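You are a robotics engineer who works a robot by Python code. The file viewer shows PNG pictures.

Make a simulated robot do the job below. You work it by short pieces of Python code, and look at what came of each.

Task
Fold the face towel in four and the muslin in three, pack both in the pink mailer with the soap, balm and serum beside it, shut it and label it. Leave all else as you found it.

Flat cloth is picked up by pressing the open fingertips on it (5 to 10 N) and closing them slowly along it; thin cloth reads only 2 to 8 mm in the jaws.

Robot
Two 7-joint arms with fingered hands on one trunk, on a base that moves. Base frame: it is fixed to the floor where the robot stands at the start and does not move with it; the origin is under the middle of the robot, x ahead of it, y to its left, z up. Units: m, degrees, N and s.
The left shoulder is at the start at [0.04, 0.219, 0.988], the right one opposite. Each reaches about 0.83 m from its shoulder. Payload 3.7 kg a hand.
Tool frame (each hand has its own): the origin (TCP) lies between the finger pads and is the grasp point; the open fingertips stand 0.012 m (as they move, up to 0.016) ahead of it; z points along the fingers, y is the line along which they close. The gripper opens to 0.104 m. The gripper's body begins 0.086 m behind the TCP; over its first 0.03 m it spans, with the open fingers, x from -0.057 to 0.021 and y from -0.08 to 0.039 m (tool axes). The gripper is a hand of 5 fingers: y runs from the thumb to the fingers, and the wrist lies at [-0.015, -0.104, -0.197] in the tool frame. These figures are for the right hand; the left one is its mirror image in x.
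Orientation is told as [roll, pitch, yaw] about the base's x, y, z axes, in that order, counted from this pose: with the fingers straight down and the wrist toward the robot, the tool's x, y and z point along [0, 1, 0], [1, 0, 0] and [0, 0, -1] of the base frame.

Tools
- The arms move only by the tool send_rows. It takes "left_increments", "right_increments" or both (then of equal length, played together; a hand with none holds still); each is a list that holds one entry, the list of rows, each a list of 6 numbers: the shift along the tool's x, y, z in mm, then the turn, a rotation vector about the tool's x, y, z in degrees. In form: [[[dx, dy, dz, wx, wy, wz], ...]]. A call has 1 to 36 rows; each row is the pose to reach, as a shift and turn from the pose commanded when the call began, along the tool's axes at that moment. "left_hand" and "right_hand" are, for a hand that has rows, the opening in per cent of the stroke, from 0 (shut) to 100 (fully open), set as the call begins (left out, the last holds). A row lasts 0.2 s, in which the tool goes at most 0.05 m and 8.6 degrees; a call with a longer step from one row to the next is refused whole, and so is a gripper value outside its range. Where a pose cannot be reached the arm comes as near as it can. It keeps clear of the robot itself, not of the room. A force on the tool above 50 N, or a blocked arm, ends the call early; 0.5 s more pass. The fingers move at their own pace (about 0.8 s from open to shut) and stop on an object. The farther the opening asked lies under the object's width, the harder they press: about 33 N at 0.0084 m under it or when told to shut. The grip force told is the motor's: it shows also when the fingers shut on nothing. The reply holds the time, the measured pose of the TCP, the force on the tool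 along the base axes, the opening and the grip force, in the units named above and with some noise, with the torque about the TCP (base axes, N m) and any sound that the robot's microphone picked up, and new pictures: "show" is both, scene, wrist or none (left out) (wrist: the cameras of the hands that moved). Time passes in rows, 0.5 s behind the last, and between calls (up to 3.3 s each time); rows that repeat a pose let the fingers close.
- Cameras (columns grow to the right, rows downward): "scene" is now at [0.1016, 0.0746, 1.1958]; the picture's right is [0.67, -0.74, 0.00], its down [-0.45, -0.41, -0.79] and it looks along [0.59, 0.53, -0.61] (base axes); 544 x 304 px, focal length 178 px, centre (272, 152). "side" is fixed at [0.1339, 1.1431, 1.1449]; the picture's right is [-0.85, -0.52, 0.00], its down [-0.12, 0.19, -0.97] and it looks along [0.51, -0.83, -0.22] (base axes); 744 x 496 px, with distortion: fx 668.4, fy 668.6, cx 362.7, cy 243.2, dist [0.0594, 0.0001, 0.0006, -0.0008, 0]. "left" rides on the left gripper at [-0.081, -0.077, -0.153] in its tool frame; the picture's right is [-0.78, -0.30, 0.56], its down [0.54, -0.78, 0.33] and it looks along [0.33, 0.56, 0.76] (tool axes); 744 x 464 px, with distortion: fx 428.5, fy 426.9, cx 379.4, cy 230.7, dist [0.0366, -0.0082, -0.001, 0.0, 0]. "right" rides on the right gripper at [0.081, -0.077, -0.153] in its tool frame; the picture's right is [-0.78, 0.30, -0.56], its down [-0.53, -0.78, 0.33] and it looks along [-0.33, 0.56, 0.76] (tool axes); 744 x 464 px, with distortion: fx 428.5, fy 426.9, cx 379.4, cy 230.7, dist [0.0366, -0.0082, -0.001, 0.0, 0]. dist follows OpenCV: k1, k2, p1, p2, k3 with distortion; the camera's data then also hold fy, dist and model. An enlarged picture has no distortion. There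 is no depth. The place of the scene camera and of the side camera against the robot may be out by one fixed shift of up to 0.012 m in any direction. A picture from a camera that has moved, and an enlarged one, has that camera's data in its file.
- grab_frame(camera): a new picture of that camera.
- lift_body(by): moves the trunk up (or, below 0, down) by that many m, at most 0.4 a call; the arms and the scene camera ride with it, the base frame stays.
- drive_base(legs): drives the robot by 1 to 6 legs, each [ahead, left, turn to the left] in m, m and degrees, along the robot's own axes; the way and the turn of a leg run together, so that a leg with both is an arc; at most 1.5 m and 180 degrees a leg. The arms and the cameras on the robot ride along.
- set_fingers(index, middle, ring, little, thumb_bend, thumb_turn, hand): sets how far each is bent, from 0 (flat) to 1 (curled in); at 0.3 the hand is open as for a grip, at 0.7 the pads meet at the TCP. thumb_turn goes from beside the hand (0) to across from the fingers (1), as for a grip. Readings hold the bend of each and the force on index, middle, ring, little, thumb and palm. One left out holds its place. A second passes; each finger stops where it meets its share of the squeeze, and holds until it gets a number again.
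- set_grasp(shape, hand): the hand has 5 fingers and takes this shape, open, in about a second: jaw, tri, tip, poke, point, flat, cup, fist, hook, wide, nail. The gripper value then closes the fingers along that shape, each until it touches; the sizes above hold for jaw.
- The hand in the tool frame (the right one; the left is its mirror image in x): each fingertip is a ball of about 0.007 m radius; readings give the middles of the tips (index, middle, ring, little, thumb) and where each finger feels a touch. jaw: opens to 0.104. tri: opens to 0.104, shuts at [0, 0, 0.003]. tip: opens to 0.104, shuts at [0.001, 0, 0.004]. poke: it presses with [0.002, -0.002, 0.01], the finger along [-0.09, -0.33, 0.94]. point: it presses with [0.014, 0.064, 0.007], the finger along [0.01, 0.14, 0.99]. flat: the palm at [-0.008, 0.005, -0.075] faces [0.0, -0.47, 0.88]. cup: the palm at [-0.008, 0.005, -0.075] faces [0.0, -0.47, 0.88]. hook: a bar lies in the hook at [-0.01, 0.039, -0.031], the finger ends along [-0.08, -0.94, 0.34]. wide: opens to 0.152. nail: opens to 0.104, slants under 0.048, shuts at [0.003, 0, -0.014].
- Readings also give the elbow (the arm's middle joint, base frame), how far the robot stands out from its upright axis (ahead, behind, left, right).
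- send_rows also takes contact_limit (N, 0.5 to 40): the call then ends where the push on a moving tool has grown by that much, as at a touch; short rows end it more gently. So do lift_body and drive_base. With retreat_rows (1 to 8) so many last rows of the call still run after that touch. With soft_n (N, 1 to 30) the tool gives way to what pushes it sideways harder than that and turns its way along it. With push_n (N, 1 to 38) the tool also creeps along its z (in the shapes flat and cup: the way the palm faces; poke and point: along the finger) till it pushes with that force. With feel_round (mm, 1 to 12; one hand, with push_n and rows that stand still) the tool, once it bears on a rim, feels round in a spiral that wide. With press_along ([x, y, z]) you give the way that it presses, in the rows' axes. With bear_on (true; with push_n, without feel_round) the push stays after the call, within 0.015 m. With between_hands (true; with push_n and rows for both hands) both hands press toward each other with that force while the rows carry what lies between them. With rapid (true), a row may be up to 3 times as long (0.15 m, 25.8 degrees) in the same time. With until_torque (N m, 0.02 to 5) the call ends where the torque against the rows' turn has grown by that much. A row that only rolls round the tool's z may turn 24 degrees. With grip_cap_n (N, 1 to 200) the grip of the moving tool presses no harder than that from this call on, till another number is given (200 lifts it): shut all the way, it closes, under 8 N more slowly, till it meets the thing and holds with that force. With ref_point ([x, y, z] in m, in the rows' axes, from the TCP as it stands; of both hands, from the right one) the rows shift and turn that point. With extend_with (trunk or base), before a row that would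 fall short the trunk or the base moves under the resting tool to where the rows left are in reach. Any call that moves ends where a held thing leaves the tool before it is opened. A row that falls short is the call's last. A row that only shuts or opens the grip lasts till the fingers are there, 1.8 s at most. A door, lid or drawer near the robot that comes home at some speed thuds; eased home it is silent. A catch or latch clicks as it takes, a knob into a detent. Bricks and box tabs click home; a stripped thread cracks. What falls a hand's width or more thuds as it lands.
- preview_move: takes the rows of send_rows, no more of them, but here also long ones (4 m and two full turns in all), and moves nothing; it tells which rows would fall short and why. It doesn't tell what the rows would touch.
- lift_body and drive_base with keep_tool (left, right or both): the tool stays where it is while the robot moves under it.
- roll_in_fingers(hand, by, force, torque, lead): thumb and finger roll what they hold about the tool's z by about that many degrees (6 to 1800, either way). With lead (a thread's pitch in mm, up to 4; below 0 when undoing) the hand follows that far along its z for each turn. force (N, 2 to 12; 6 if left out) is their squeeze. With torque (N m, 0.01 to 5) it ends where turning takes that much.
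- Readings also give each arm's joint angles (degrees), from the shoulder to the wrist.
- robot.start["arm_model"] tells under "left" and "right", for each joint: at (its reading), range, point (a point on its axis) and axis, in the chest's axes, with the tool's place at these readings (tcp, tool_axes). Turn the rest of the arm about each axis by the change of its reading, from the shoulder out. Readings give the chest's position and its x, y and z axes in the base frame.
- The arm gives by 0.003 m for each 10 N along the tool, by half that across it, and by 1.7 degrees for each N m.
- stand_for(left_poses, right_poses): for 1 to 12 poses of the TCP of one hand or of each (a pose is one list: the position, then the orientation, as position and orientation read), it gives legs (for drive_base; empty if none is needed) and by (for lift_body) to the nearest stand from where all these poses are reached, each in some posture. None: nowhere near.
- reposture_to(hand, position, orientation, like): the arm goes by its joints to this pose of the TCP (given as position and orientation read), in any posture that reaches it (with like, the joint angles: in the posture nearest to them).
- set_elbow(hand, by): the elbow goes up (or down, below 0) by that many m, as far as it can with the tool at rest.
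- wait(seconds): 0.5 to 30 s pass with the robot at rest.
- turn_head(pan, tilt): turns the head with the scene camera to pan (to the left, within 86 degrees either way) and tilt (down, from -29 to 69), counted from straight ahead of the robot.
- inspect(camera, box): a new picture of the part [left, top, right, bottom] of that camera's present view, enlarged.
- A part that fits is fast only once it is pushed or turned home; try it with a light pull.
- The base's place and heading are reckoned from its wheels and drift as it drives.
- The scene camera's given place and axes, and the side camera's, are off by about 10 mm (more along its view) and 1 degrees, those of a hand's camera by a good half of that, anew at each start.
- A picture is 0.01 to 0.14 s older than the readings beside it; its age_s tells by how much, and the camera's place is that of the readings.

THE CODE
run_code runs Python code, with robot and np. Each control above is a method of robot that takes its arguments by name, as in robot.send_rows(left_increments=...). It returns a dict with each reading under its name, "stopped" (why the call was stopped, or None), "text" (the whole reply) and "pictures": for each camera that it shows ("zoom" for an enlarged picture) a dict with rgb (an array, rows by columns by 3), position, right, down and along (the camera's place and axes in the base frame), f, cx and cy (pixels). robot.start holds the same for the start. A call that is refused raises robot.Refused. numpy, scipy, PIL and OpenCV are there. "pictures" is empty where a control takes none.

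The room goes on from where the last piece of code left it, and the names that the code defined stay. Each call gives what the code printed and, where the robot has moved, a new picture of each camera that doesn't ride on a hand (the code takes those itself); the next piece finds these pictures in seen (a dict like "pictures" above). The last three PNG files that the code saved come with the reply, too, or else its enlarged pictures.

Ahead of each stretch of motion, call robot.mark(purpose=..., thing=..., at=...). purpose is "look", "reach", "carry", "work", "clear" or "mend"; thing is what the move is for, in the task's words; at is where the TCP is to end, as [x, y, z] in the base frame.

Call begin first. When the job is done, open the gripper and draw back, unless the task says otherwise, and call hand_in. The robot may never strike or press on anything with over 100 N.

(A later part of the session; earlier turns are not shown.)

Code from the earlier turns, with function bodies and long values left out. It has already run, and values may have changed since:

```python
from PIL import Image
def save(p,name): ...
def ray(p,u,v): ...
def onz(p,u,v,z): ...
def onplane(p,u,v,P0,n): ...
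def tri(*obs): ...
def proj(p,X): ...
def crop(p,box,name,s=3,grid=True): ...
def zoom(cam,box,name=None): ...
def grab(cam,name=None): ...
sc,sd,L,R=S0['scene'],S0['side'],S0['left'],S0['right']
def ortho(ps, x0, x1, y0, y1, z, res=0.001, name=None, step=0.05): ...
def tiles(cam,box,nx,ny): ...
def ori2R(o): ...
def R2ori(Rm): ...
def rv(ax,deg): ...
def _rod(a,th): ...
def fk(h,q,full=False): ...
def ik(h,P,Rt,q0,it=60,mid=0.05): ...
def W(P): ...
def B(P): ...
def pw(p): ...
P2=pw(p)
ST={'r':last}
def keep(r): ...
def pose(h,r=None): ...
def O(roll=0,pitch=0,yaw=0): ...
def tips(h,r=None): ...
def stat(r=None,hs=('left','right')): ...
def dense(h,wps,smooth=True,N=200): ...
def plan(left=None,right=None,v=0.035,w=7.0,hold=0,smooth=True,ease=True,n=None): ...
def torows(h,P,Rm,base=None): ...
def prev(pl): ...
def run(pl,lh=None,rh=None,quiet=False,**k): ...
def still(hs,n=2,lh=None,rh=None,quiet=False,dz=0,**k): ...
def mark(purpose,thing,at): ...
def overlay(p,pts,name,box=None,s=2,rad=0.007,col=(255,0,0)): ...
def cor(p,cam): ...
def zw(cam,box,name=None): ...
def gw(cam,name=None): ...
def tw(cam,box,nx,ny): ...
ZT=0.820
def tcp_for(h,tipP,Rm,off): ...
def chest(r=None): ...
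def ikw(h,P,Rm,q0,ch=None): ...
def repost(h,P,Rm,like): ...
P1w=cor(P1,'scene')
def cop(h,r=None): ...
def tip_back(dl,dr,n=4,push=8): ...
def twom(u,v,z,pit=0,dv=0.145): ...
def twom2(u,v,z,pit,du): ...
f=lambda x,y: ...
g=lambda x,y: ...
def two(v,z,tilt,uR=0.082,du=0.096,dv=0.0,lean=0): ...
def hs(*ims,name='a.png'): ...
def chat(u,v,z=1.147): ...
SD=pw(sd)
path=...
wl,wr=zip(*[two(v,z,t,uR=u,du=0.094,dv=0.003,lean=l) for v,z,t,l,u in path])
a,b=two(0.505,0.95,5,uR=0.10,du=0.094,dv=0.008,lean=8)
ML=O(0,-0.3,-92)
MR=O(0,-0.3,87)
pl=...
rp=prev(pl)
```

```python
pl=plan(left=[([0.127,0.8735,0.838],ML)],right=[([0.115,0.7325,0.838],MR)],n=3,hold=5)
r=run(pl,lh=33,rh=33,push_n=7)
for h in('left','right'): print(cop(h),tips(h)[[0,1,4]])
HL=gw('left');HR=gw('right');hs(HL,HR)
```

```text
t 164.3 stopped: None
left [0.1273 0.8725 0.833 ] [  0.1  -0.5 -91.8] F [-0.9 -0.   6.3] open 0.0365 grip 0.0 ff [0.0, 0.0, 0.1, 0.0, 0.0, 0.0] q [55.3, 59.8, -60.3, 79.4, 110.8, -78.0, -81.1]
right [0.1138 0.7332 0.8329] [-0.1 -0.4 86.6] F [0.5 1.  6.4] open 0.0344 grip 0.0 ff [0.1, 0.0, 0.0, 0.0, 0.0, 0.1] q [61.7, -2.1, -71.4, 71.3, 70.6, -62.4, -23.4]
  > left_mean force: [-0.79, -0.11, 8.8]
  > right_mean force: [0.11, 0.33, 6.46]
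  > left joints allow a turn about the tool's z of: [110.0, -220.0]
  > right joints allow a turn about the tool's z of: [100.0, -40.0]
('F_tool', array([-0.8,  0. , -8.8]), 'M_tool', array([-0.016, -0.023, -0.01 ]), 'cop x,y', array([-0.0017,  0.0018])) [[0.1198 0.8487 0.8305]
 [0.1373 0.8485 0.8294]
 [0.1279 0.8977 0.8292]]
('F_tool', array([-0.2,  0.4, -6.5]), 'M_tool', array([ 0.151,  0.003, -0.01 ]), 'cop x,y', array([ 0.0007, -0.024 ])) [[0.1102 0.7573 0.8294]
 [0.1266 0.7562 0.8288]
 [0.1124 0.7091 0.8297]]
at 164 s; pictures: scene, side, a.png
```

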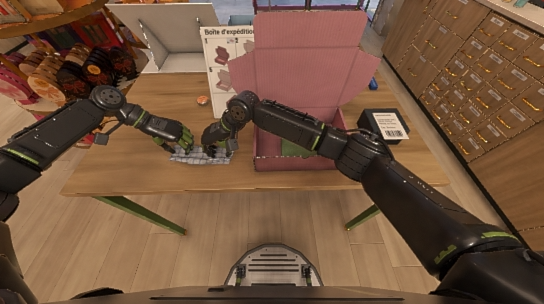

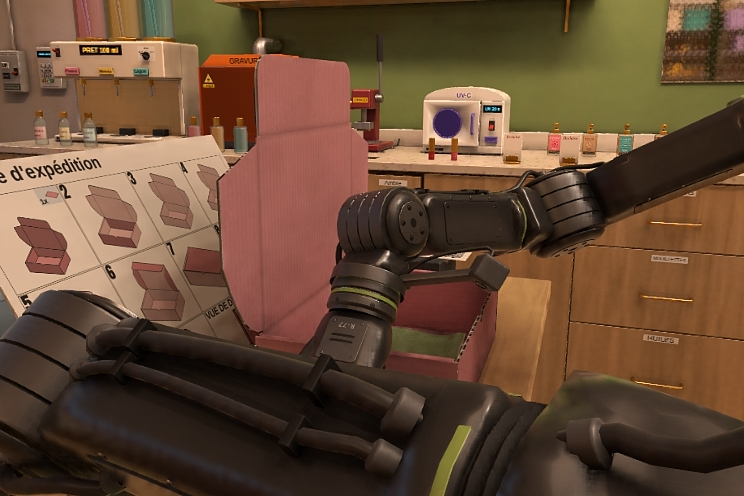

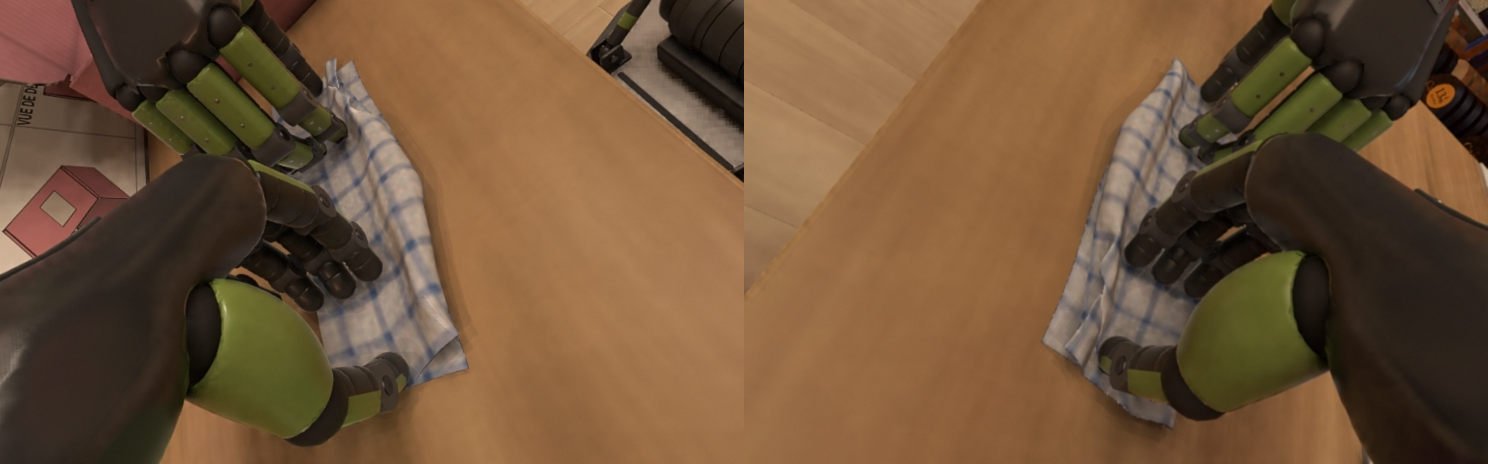

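```python
r=tip_back(None,1.4,n=3,push=7)
mark('carry','muslin',[0.114,0.75,0.833])
ys=[4,8,12,15,17,17,17,17,17]
r=keep(robot.send_rows(left_increments=[[[0,y,0,0,0,0] for y in ys]],right_increments=[[[0,y,0,0,0,0] for y in ys]],left_hand=0,right_hand=0,push_n=6,grip_cap_n=7.5))
stat(r)
for h in('left','right'): print(cop(h),r[h+'_fingertips'])
HL=gw('left');HR=gw('right');hs(HL,HR)
Z=zw('scene',[160,120,250,180],'c.png')
```

```text
t 165.5 stopped: None
right [0.115  0.734  0.8332] [ 0.   0.8 86.8] F [-0.4  1.8  5.3] open 0.0341 grip 6.9 ff [0.0, 0.0, 0.1, 0.0, 0.0, 0.0] q [62.3, -3.0, -71.7, 70.0, 70.7, -63.3, -23.3]
  > left_mean force: [0.18, -2.72, 5.4]
  > right_mean force: [0.12, 1.27, 6.51]
  > right joints allow a turn about the tool's z of: [90.0, -40.0]
('F_tool', array([-0.3,  1.1, -6.5]), 'M_tool', array([-0.134,  0.081,  0.029]), 'cop x,y', array([0.0129, 0.0186])) [[0.0059, 0.022, 0.0042], [-0.011, 0.0229, 0.0027], [-0.0273, 0.0184, -0.0001], [-0.0433, 0.0202, -0.012], [0.0008, -0.0196, 0.0021]]
t 167.8 stopped: None
left [0.1266 0.8563 0.8308] [ -0.1  -0.5 -91.8] F [-1.1 -0.6  5.9] open 0.0129 grip 7.2 ff [0.0, 0.0, 0.0, 0.0, 0.0, 0.0] q [55.1, 58.9, -60.4, 81.5, 109.7, -76.7, -78.5]
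right [0.1148 0.7495 0.8317] [-0.2  1.  86.8] F [ 0.4 -0.2  5.6] open 0.0116 grip 7.9 ff [0.0, 0.1, 0.0, 0.0, 0.1, 0.0] q [62.8, -6.2, -71.8, 66.1, 70.4, -63.0, -24.0]
  > left_mean force: [-0.33, -0.11, 5.81]
  > right_mean force: [0.68, -0.54, 5.79]
  > left joints allow a turn about the tool's z of: [110.0, -210.0]
  > right joints allow a turn about the tool's z of: [90.0, -30.0]
('F_tool', array([-0.4,  0.1, -5.8]), 'M_tool', array([-0.044, -0.038, -0.01 ]), 'cop x,y', array([-0.0059,  0.0074])) [[-0.0055, 0.0087, 0.002], [0.0105, 0.0106, 0.002], [0.0274, 0.0079, 0.0004], [0.043, 0.0105, -0.0121], [-0.0005, -0.0056, 0.0001]]
('F_tool', array([-0.6, -0.7, -5.8]), 'M_tool', array([-0.007, -0.021, -0.01 ]), 'cop x,y', array([-0.0026,  0.0026])) [[0.0058, 0.0085, 0.0025], [-0.0113, 0.0117, 0.0037], [-0.0283, 0.0083, -0.0004], [-0.042, 0.0096, -0.0124], [-0.0002, -0.0072, 0.0005]]
at 168 s; pictures: scene, side, a.png, c.png
```

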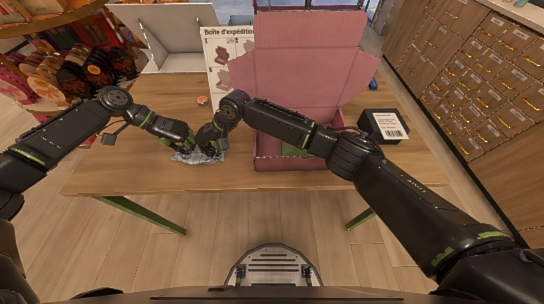

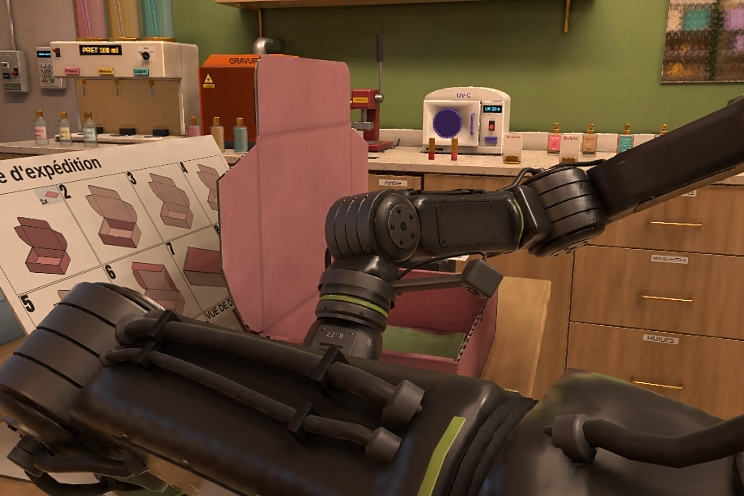

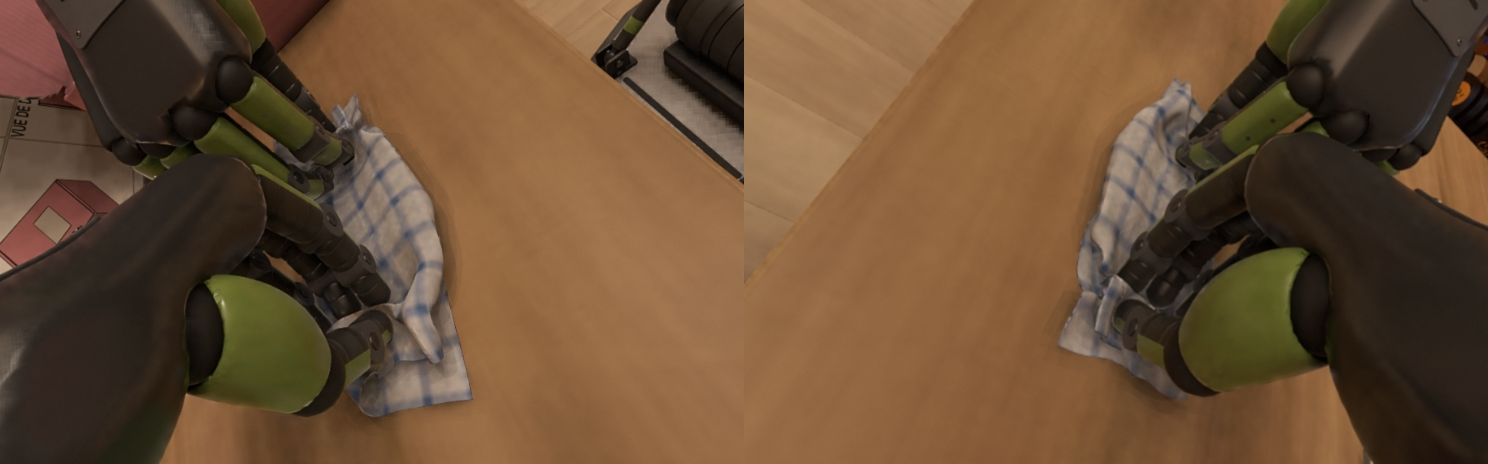

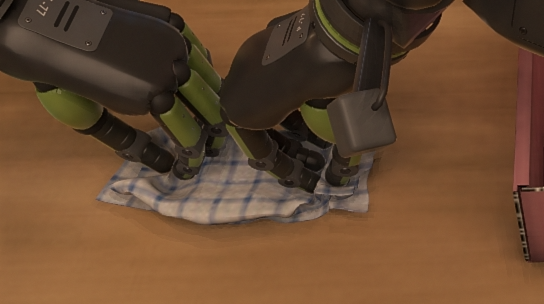

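```python
print('N left corner',onz(HL,471,399,ZT+.002),'N right corner',onz(HR,314,346,ZT+.002))
r=still(('left','right'),n=3,lh=0,rh=0,push_n=4,grip_cap_n=11)
print(r['left_fingertips'],r['right_fingertips'])
ML2=O(0,-4,-92);MR2=O(0,-3,87)
pl=plan(left=[([0.128,0.858,0.865],ML2)],right=[([0.116,0.748,0.865],MR2)],v=0.012)
r=run(pl)
print(r['left_fingertips'],r['right_fingertips'])
HL=gw('left');HR=gw('right');hs(HL,HR)
Z=zw('scene',[160,115,250,180],'c.png')
```

```text
N left corner [0.1059 0.9024 0.822 ] N right corner [0.0923 0.7251 0.822 ]
t 169.2 stopped: None
left [0.1269 0.8559 0.8312] [ -0.1  -0.4 -91.8] F [-0.3 -0.3  3.9] open 0.0101 grip 11.5 ff [0.0, 0.0, 0.1, 0.1, 0.0, 0.0] q [55.1, 58.9, -60.4, 81.6, 109.6, -76.7, -78.3]
right [0.1148 0.7496 0.8321] [-0.1  1.1 86.8] F [-0.5 -1.3  5.2] open 0.006 grip 10.8 ff [0.0, 0.1, 0.0, 0.0, 0.0, 0.0] q [62.8, -6.2, -71.8, 66.1, 70.4, -63.2, -23.9]
  > left_mean force: [-0.11, -0.16, 4.81]
  > right_mean force: [0.25, -0.7, 5.46]
  > left joints allow a turn about the tool's z of: [110.0, -210.0]
  > right joints allow a turn about the tool's z of: [90.0, -30.0]
[[-0.0055, 0.0087, 0.002], [0.0111, 0.0093, 0.0023], [0.0281, 0.0064, 0.0006], [0.0428, 0.0095, -0.012], [-0.0013, -0.0047, -0.0006]] [[0.0058, 0.0085, 0.0025], [-0.0114, 0.0081, 0.0034], [-0.0284, 0.005, -0.0003], [-0.0423, 0.0076, -0.0122], [0.0002, -0.0059, 0.0004]]
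t 170.5 stopped: None
left [0.1276 0.8575 0.8636] [  0.1  -4.  -91.9] F [-0.   0.4 -0.4] open 0.0068 grip 11.2 ff [0.0, 0.1, 0.1, 0.1, 0.0, 0.0] q [56.5, 60.5, -58.2, 81.7, 114.0, -79.5, -78.7]
right [0.1166 0.748  0.8636] [ 0.3 -3.  86.8] F [-0.1  0.3 -0.2] open 0.0052 grip 11.3 ff [0.0, 0.1, 0.0, 0.1, 0.0, 0.0] q [68.0, -1.9, -76.0, 71.6, 78.0, -58.3, -21.1]
  > left joints allow a turn about the tool's z of: [110.0, -220.0]
  > right joints allow a turn about the tool's z of: [100.0, -50.0]
[[-0.0064, 0.0093, 0.0026], [0.01, 0.0073, 0.0022], [0.0276, 0.0062, 0.0001], [0.0431, 0.0078, -0.012], [-0.0019, -0.0035, 0.001]] [[0.0063, 0.0071, 0.0031], [-0.0114, 0.0064, 0.0023], [-0.0286, 0.0024, -0.0005], [-0.0418, 0.0053, -0.0118], [-0.0006, -0.0058, 0.0005]]
at 170 s; pictures: scene, side, a.png, c.png
```

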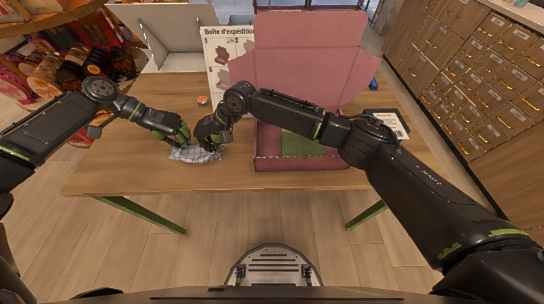

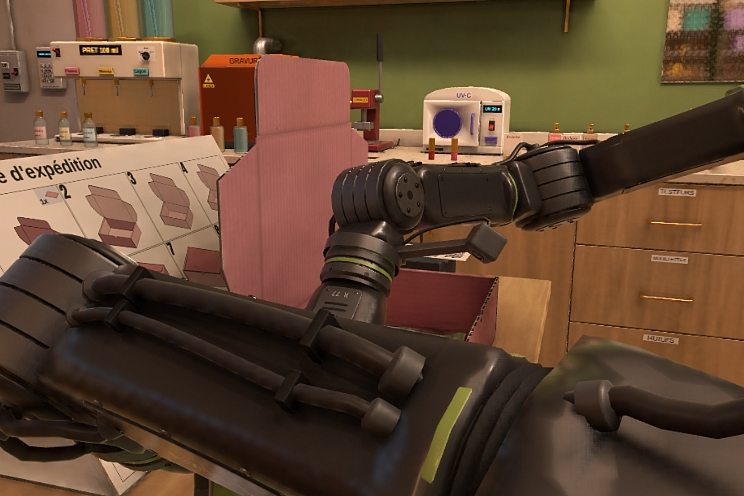

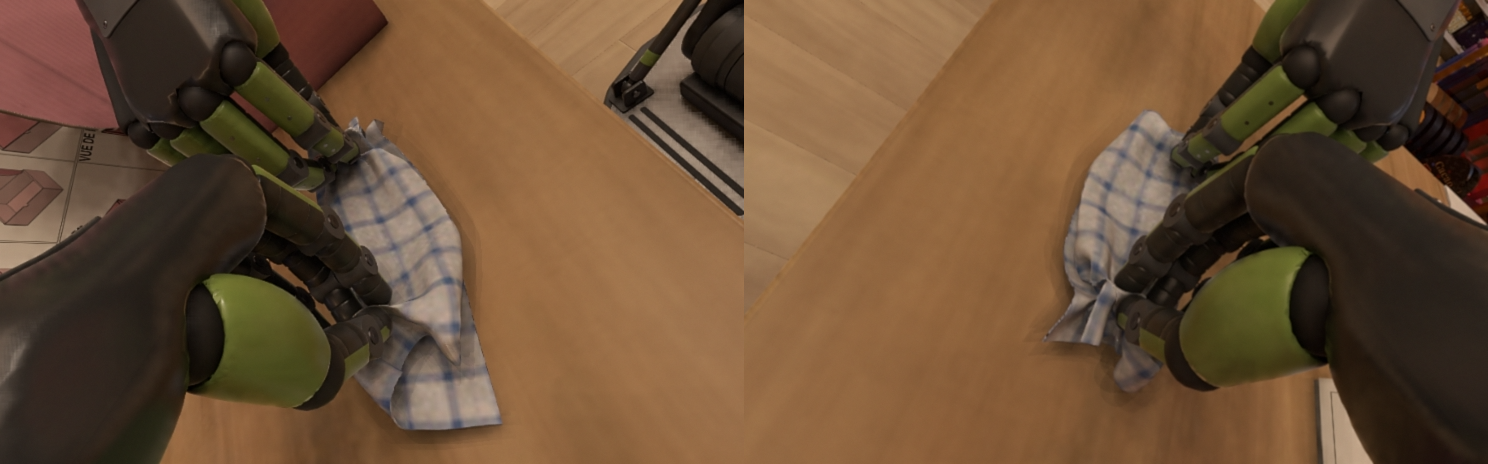

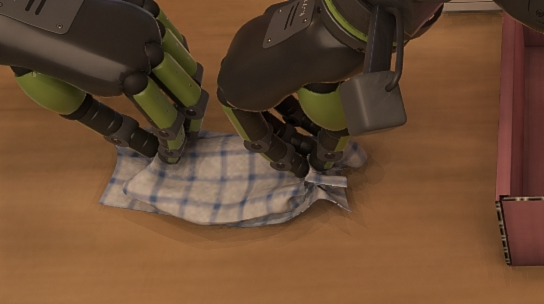

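```python
pl=plan(left=[([0.135,0.845,0.92],ML2),([0.135,0.78,0.99],O(0,-5,-90))],right=[([0.126,0.735,0.92],MR2),([0.130,0.67,0.99],O(0,-4,89))],v=0.02,hold=1)
r=run(pl)
HL=gw('left');HR=gw('right');hs(HL,HR)
Z=zw('scene',[150,85,260,170],'c.png')
```

```text
t 173.6 stopped: None
left [0.1358 0.7805 0.9894] [ -0.2  -4.9 -89.9] F [-0.6 -0.8 -0.2] open 0.0071 grip 10.5 ff [0.0, 0.0, 0.1, 0.1, 0.1, 0.0] q [69.6, 54.9, -54.6, 90.3, 113.2, -85.0, -55.3]
right [0.1304 0.6699 0.9885] [-0.2 -3.8 89.1] F [-0.2 -0.1 -0.1] open 0.0051 grip 10.9 ff [0.0, 0.0, 0.1, 0.0, 0.0, 0.1] q [80.0, 10.3, -69.7, 82.6, 91.6, -68.2, -21.7]
  > left joints allow a turn about the tool's z of: [120.0, -210.0]
  > right joints allow a turn about the tool's z of: [160.0, -70.0]
at 174 s; pictures: scene, side, a.png, c.png
```

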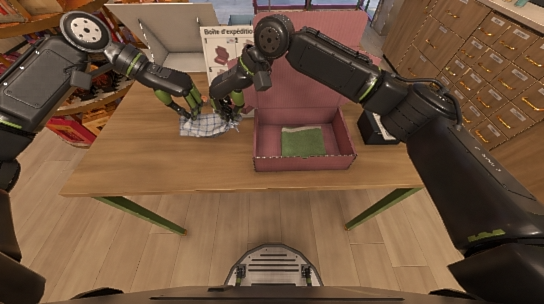

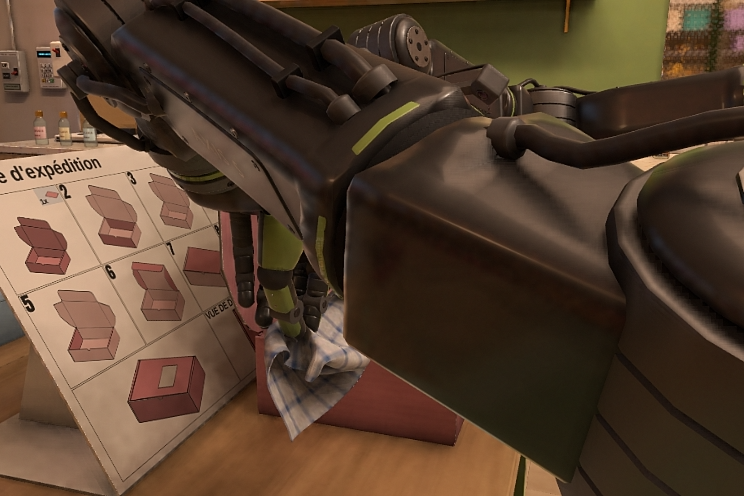

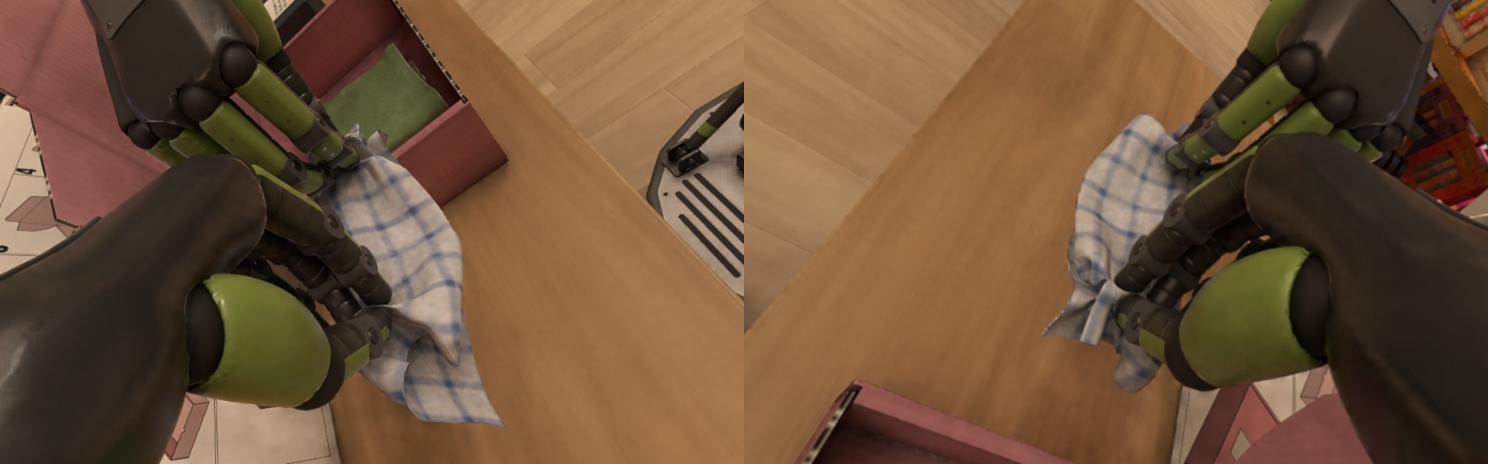

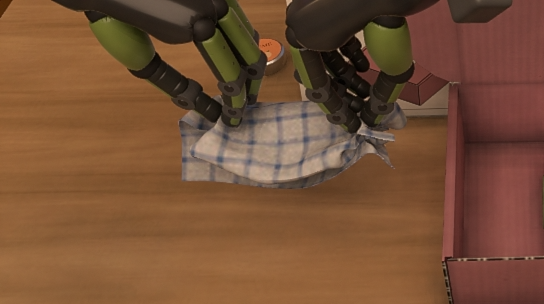

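```python
print('N corner',tri((HL,504,426),(Z,182,181)), 'crease end',tri((HL,412,415),(Z,180,122)), 'R corner',tri((HR,299,335),(Z,396,168)),'R far',tri((HR,390,388),(Z,405,117)))
Zb=zw('scene',[245,100,365,178],'b.png')
ortho([Zb],0.03,0.30,0.29,0.64,0.838,0.0005,'c.png',0.02)
zw('left',[300,20,470,170],'a.png');
```

```text
N corner (array([0.12  , 0.8288, 0.9252]), array([0.0013, 0.0013])) crease end (array([0.1423, 0.8193, 0.9685]), array([0.0002, 0.0002])) R corner (array([0.1074, 0.6502, 0.9547]), array([0.003, 0.003])) R far (array([0.1575, 0.6465, 0.96  ]), array([0.0023, 0.0023]))
at 174 s; pictures: b.png, c.png, a.png
```

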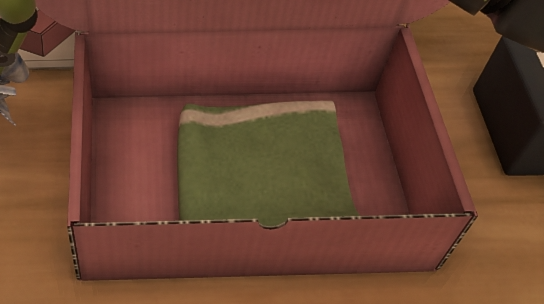

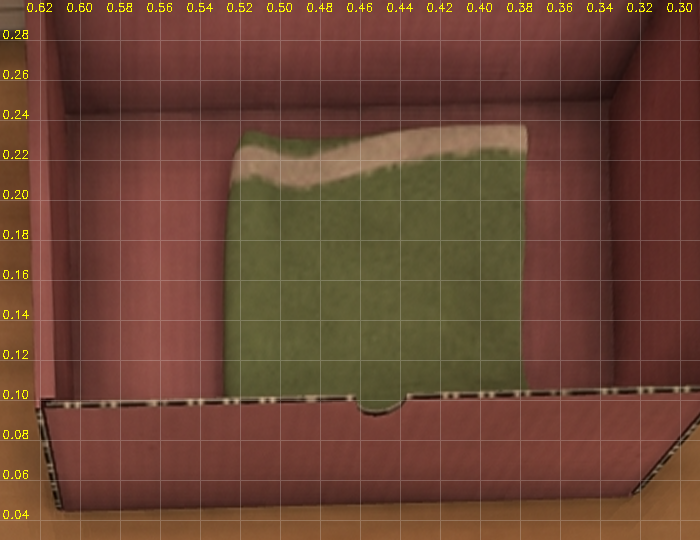

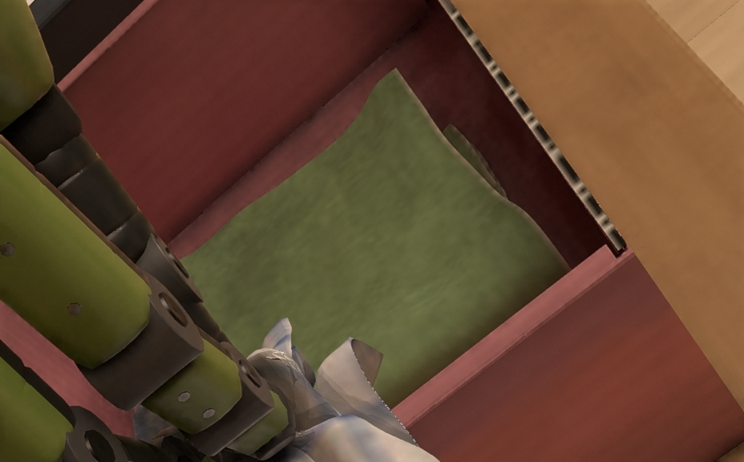

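```python
Zl=zw('left',[360,25,440,100],'a.png')
Zl0=zw('left',[300,20,470,170])
for z in(0.827,0.832,0.838): print(z,'top corner',onz(Zl0,397,68,z),'bottom',onz(Zl0,450,124,z),'near edge',onz(Zl0,510,200,z),onz(Zl0,568,266,z))
print('wall top',onz(Zl0,620,245,0.905),onz(Zl0,445,3,0.905))
save(Zl,'a.png')
```

```text
0.827 top corner [0.0878 0.3507 0.827 ] bottom [0.0811 0.4067 0.827 ] near edge [0.0769 0.4675 0.827 ] [0.072 0.515 0.827]
0.832 top corner [0.0873 0.3592 0.832 ] bottom [0.0807 0.4142 0.832 ] near edge [0.0765 0.474  0.832 ] [0.0718 0.5208 0.832 ]
0.838 top corner [0.0866 0.3693 0.838 ] bottom [0.0802 0.4233 0.838 ] near edge [0.0761 0.4819 0.838 ] [0.0715 0.5277 0.838 ]
wall top [0.055  0.6104 0.905 ] [0.0573 0.4717 0.905 ]
at 174 s; pictures: a.png
```

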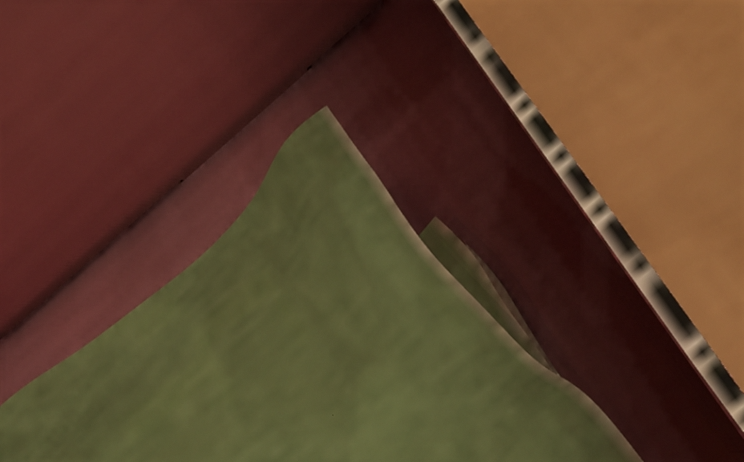

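```python
def twomu(u,vc,z,sp=0.110,lean=8,pl_=-4,pr_=-3):
    Rt=rv([0,1,0],-lean)
    return ([u,vc+sp/2,z],Rt@O(0,pl_,-90)),([u+0.002,vc-sp/2,z],Rt@O(0,pr_,89))
mark('carry','muslin',[0.197,0.41,0.853])
path=[(0.16,0.55,0.99,0.110,4),(0.178,0.472,0.945,0.110,8),(0.182,0.468,0.89,0.110,8),(0.195,0.464,0.856,0.110,7,-2,-1)]
wl,wr=zip(*[twomu(*q) for q in path])
pl=plan(left=list(wl),right=list(wr),v=0.02)
rp=prev(pl)
if 'every row is in reach' in rp['text']:
    r=run(pl)
    print(r['stands out'])
    HL=gw('left');HR=gw('right');hs(HL,HR)
    Z=zw('scene',[235,90,375,180],'c.png')
```

```text
25 rows: every row is in reach
left fingertips at the last pose, as now bent (base frame): [[0.518, 0.533, 0.852], [0.535, 0.538, 0.854], [0.55, 0.544, 0.859], [0.563, 0.545, 0.873], [0.52, 0.546, 0.854]]
right fingertips at the last pose, as now bent (base frame): [[0.54, 0.442, 0.852], [0.557, 0.444, 0.855], [0.574, 0.444, 0.859], [0.586, 0.448, 0.872], [0.548, 0.431, 0.854]]
t 179.7 stopped: None
left [0.1946 0.5188 0.8553] [  7.5  -2.1 -90.2] F [ 0.5 -0.7 -0.2] open 0.0071 grip 11.1 ff [0.1, 0.0, 0.0, 0.0, 0.1, 0.1] q [67.3, 18.5, -71.7, 76.5, 86.1, -59.7, -43.2]
right [0.196  0.409  0.8543] [-7.1 -1.4 89.5] F [-0.6 -0.7  0. ] open 0.0053 grip 10.5 ff [0.1, 0.1, 0.0, 0.1, 0.0, 0.0] q [62.5, 39.8, -63.7, 81.4, 96.9, -67.1, -61.2]
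  > left joints allow a turn about the tool's z of: [60.0, -140.0]
  > right joints allow a turn about the tool's z of: [210.0, -120.0]
[0.586, 0.353, 0.376, 0.486]
at 180 s; pictures: scene, side, a.png, c.png
```

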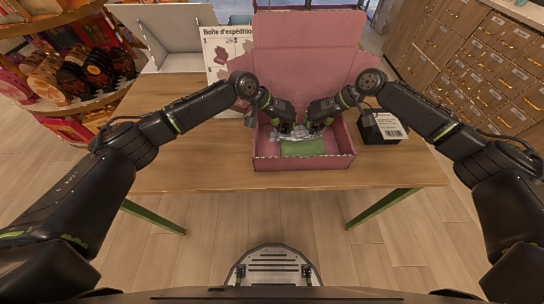

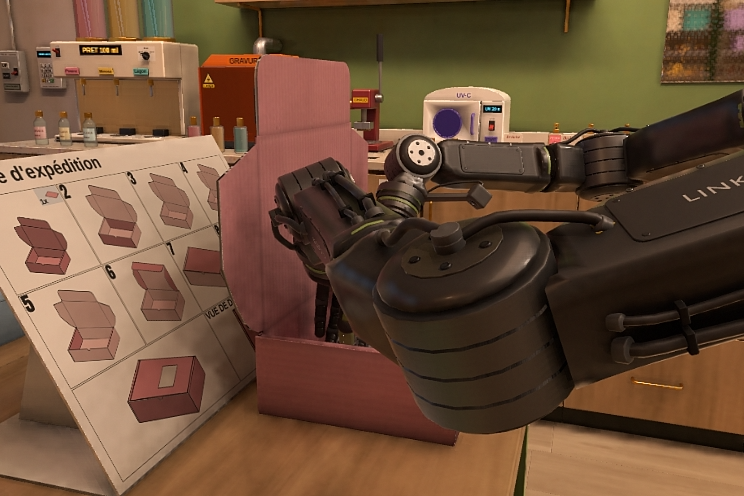

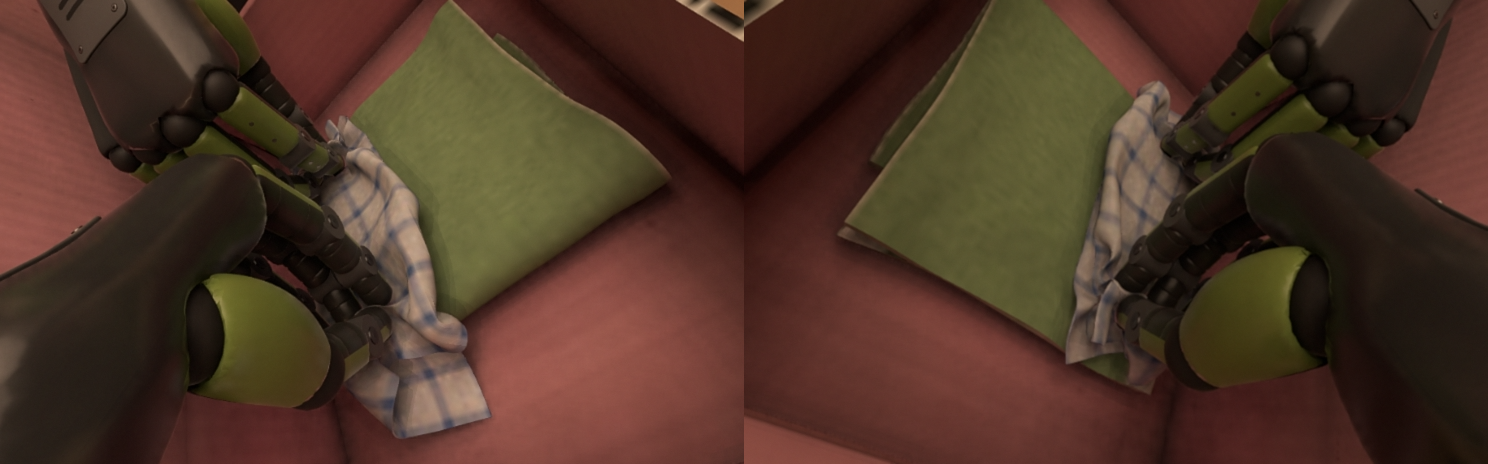

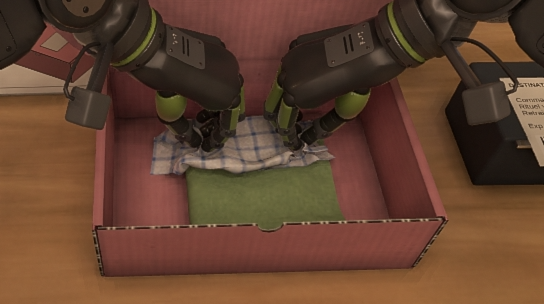

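```python
print('L4',tri((HR,126,162),(HL,497,33)),'L1',tri((HR,102,221),(HL,451,-2)),'L2',onz(HR,95,236,0.827))
a,b=twomu(0.197,0.464,0.8445,0.110,5,-1,-1)
r=run(plan(left=[a],right=[b],n=3))
mark('clear','muslin',[0.199,0.392,0.846])
a,b=twomu(0.197,0.464,0.8445,0.142,5,-1,-1)
r=run(plan(left=[a],right=[b],n=2,hold=2),lh=32,rh=32)
HL=gw('left');HR=gw('right');hs(HL,HR)
Z=zw('scene',[245,105,355,175],'c.png')
```

```text
L4 (array([0.0845, 0.4116, 0.8315]), array([0.0006, 0.0006])) L1 (array([0.0909, 0.3834, 0.8465]), array([0.0002, 0.0002])) L2 [0.0913 0.3846 0.827 ]
t 180.8 stopped: None
left [0.1961 0.5171 0.848 ] [  4.7  -0.8 -90.2] F [-0.4 -0.   4.4] open 0.0072 grip 11.3 ff [0.0, 0.1, 0.1, 0.1, 0.0, 0.0] q [67.5, 16.4, -71.8, 71.8, 87.8, -61.9, -45.0]
right [0.1983 0.4104 0.8475] [-5.  -1.4 89.1] F [-0.8  0.7  5.3] open 0.0054 grip 11.1 ff [0.0, 0.0, 0.0, 0.0, 0.0, 0.1] q [62.6, 37.9, -63.9, 77.7, 97.8, -68.4, -62.1]
  > left joints allow a turn about the tool's z of: [50.0, -190.0]
  > right joints allow a turn about the tool's z of: [210.0, -120.0]
t 182.1 stopped: None
left [0.1966 0.537  0.8461] [  4.8  -1.1 -90. ] F [0.  2.5 6.8] open 0.0352 grip 0.1 ff [0.0, 0.0, 0.0, 0.0, 0.1, 0.1] q [66.5, 19.1, -70.9, 73.3, 88.6, -62.2, -46.7]
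right [0.2008 0.3922 0.8445] [-4.8 -1.3 88.7] F [-0.5 -3.3  6.9] open 0.0359 grip 0.1 ff [0.0, 0.1, 0.0, 0.0, 0.0, 0.0] q [62.2, 39.2, -63.1, 76.4, 98.6, -69.4, -64.2]
  > left_mean force: [-0.62, 1.42, 6.97]
  > right_mean force: [-0.28, -1.4, 6.64]
  > left joints allow a turn about the tool's z of: [60.0, -200.0]
  > right joints allow a turn about the tool's z of: [210.0, -110.0]
at 182 s; pictures: scene, side, a.png, c.png
```

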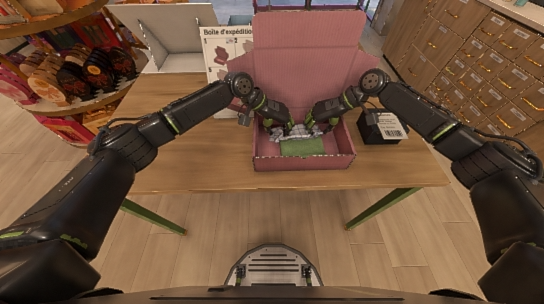

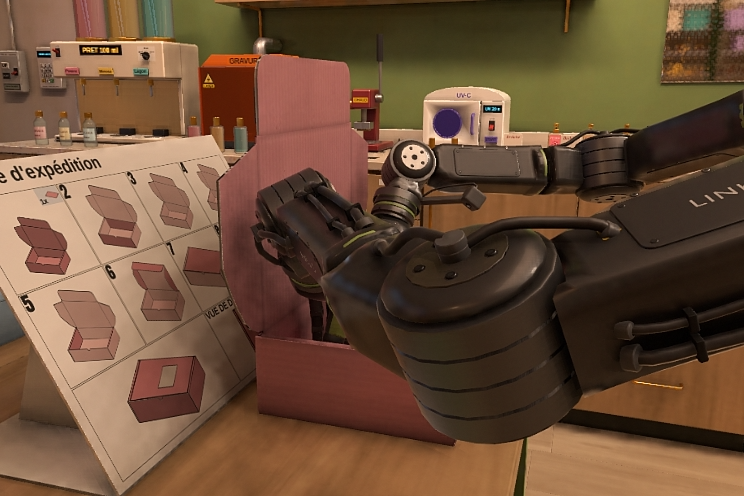

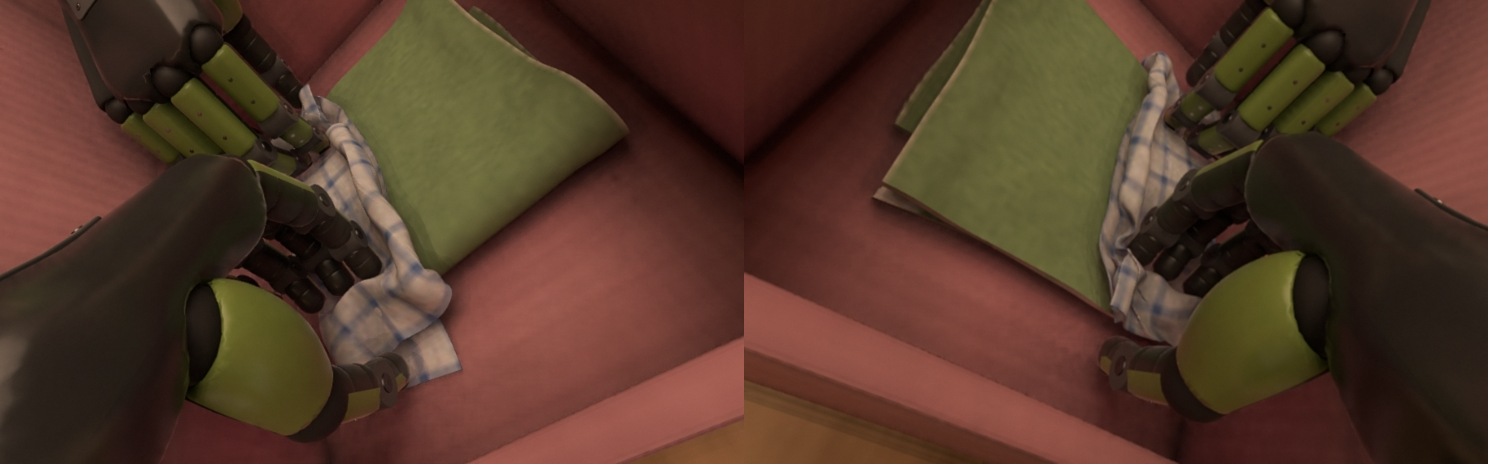

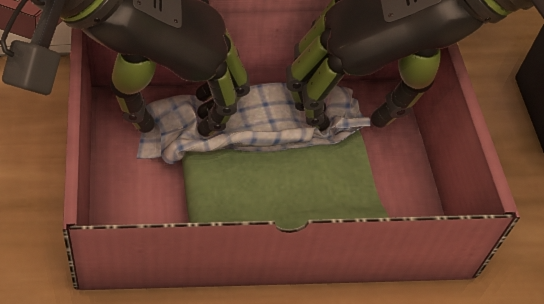

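```python
mark('clear','muslin',[0.13,0.36,0.98])
a,b=twomu(0.193,0.464,0.885,0.142,6,-1,-1)
pl=plan(left=[a,([0.15,0.60,0.975],O(0,-3,-70))],right=[b,([0.15,0.35,0.975],O(0,-3,65))],v=0.03)
r=run(pl)
HL=gw('left');HR=gw('right');hs(HL,HR)
Z=zw('scene',[250,110,345,165],'b.png')
ortho([Z],0.10,0.28,0.32,0.62,0.843,0.0003,'c.png',0.02)
```

```text
t 184.6 stopped: None
left [0.1506 0.5996 0.9683] [  0.2  -2.7 -70.4] F [-0.6 -0.5 -0.4] open 0.0332 grip 0.2 ff [0.0, 0.0, 0.0, 0.1, 0.0, 0.0] q [74.3, 36.6, -66.0, 100.6, 86.5, -66.9, -10.4]
right [0.1501 0.3511 0.973 ] [-0.1 -2.3 65.1] F [0.6 0.7 0.5] open 0.0354 grip 0.1 ff [0.0, 0.0, 0.0, 0.0, 0.0, 0.0] q [69.3, 56.8, -58.6, 101.1, 98.0, -69.7, -26.3]
  > left joints allow a turn about the tool's z of: [150.0, -180.0]
  > right joints allow a turn about the tool's z of: [200.0, -150.0]
at 185 s; pictures: scene, side, a.png, b.png, c.png
```

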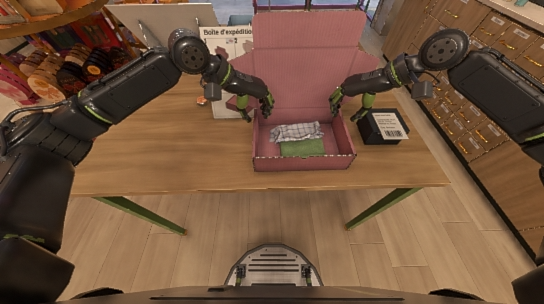

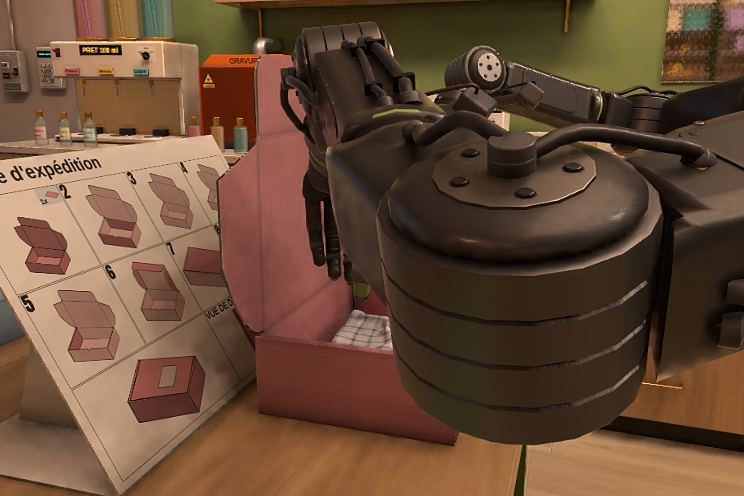

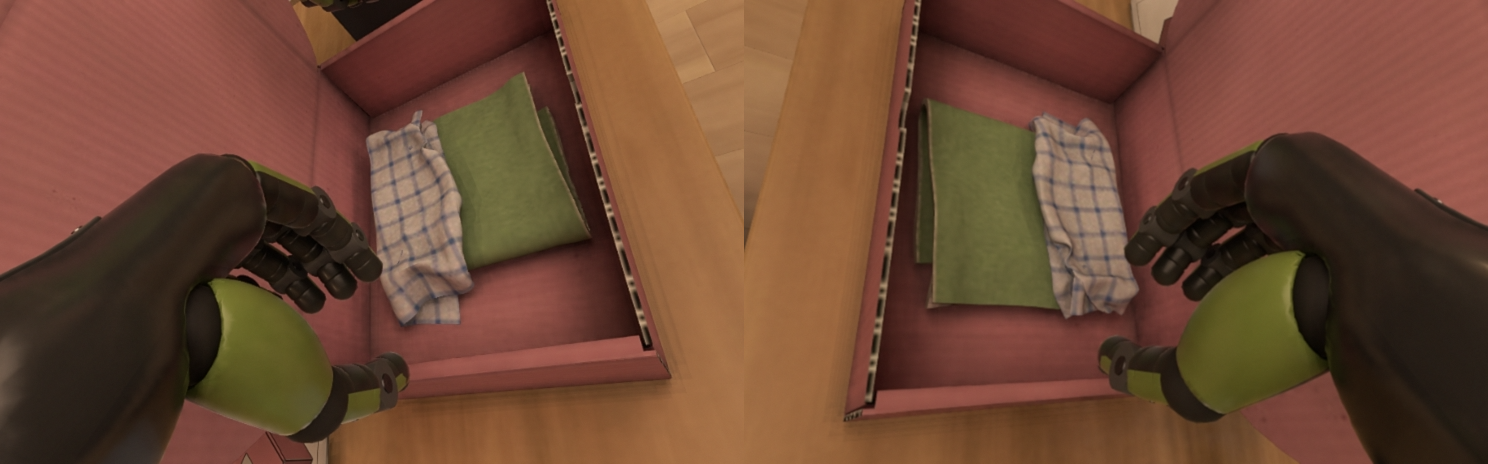

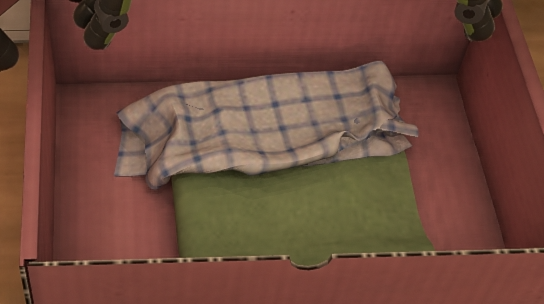

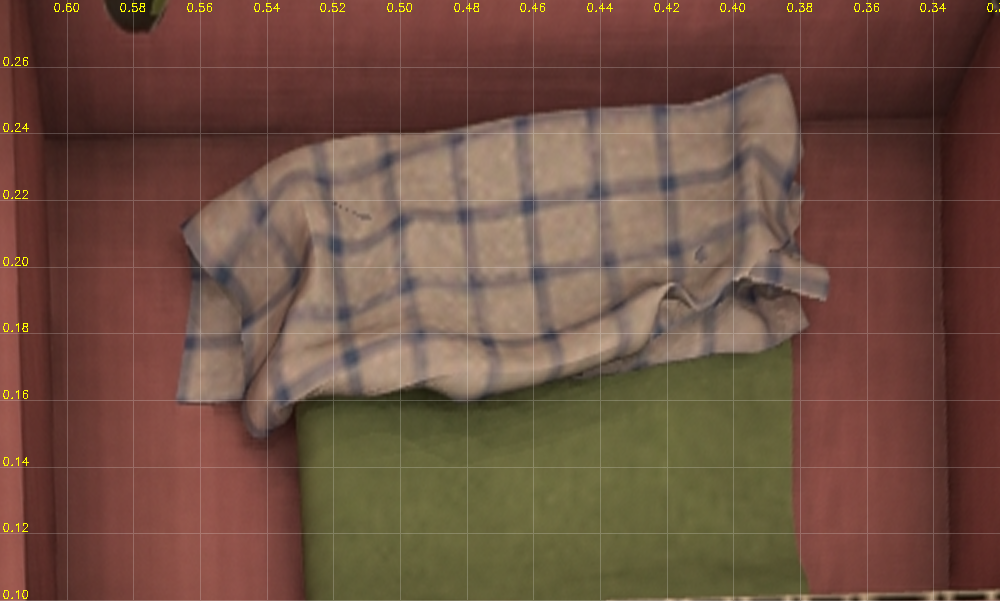

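```python
Zb=zw('scene',[185,88,225,112],'b.png')
ortho([Zb],0.35,0.47,0.77,0.91,0.840,0.0002,'c.png',0.01)
GB=O(0,-4,-15)
pl=plan(left=[([0.17,0.76,0.975],O(0,-4,-45)),([0.30,0.85,0.95],O(0,-4,-20)),([0.395,0.85,0.89],GB)],v=0.038)
prev(pl);save(Zb,'b.png')
```

```text
17 rows: every row is in reach
left fingertips at the last pose, as now bent (base frame): [[0.672, 0.902, 0.889], [0.673, 0.919, 0.889], [0.674, 0.936, 0.893], [0.676, 0.951, 0.905], [0.624, 0.91, 0.887]]
at 185 s; pictures: scene, side, c.png, b.png
```

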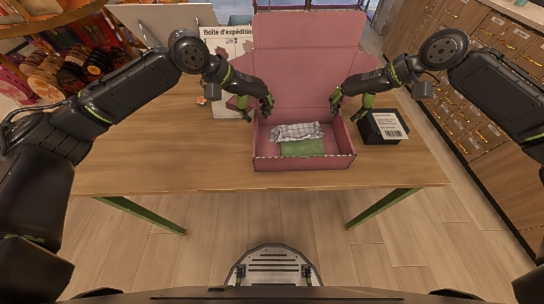

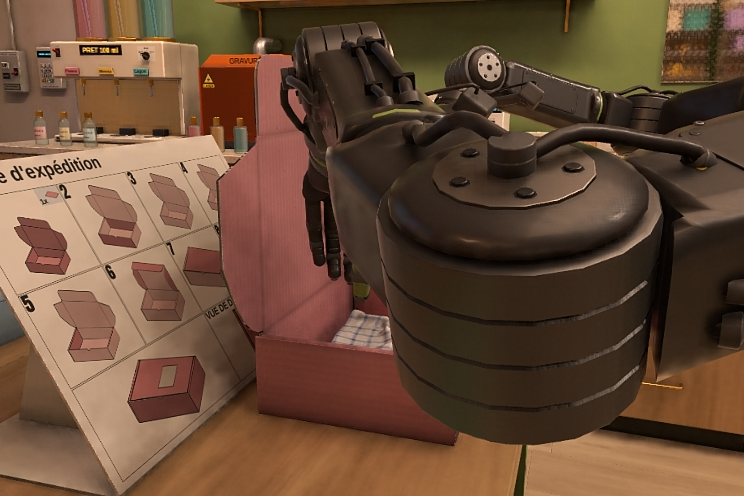

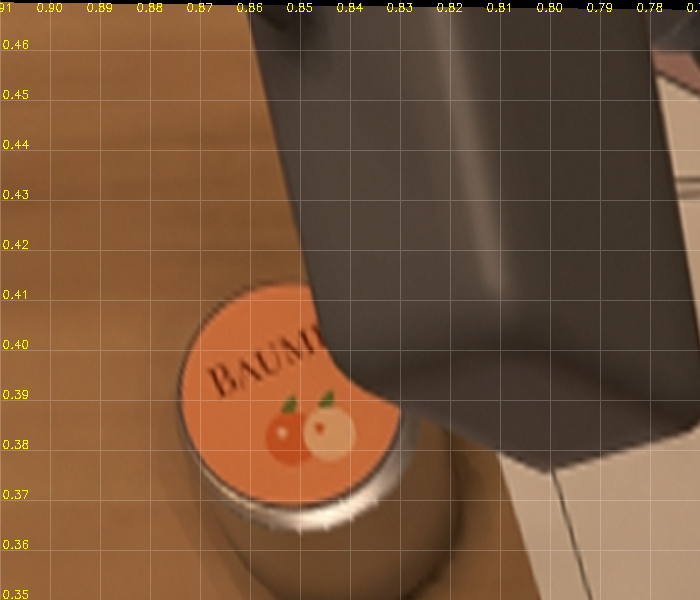

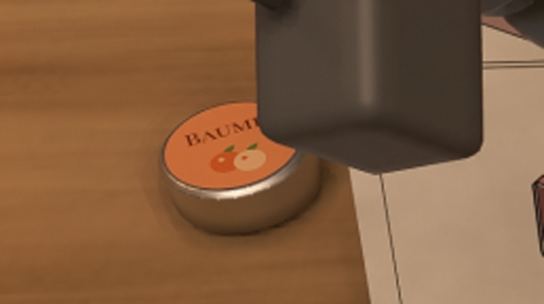

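```python
mark('reach','balm',[0.39,0.85,0.835])
pl=plan(left=[([0.17,0.76,0.975],O(0,-4,-45)),([0.30,0.85,0.95],O(0,-4,-20)),([0.388,0.85,0.88],GB)],v=0.038)
r=run(pl,lh=72)
HL=gw('left')
c=overlay(HL,[np.array([0.391,0.8515,0.84])],None,s=1,rad=0.0225)
Z=zw('scene',[170,60,260,130])
hs(c,Z)
ortho([HL],0.33,0.46,0.76,0.92,0.840,0.0002,'c.png',0.01)
```

```text
t 188.5 stopped: None
left [0.3864 0.8544 0.8812] [ -0.4  -3.8 -14.9] F [ 0.8  0.9 -0.5] open 0.0749 grip 0.1 ff [0.0, 0.0, 0.0, 0.0, 0.1, 0.0] q [73.2, 31.1, -63.3, 42.0, 73.7, -50.2, -9.3]
  > left joints allow a turn about the tool's z of: [10.0, -80.0]
at 188 s; pictures: scene, side, a.png, c.png
```

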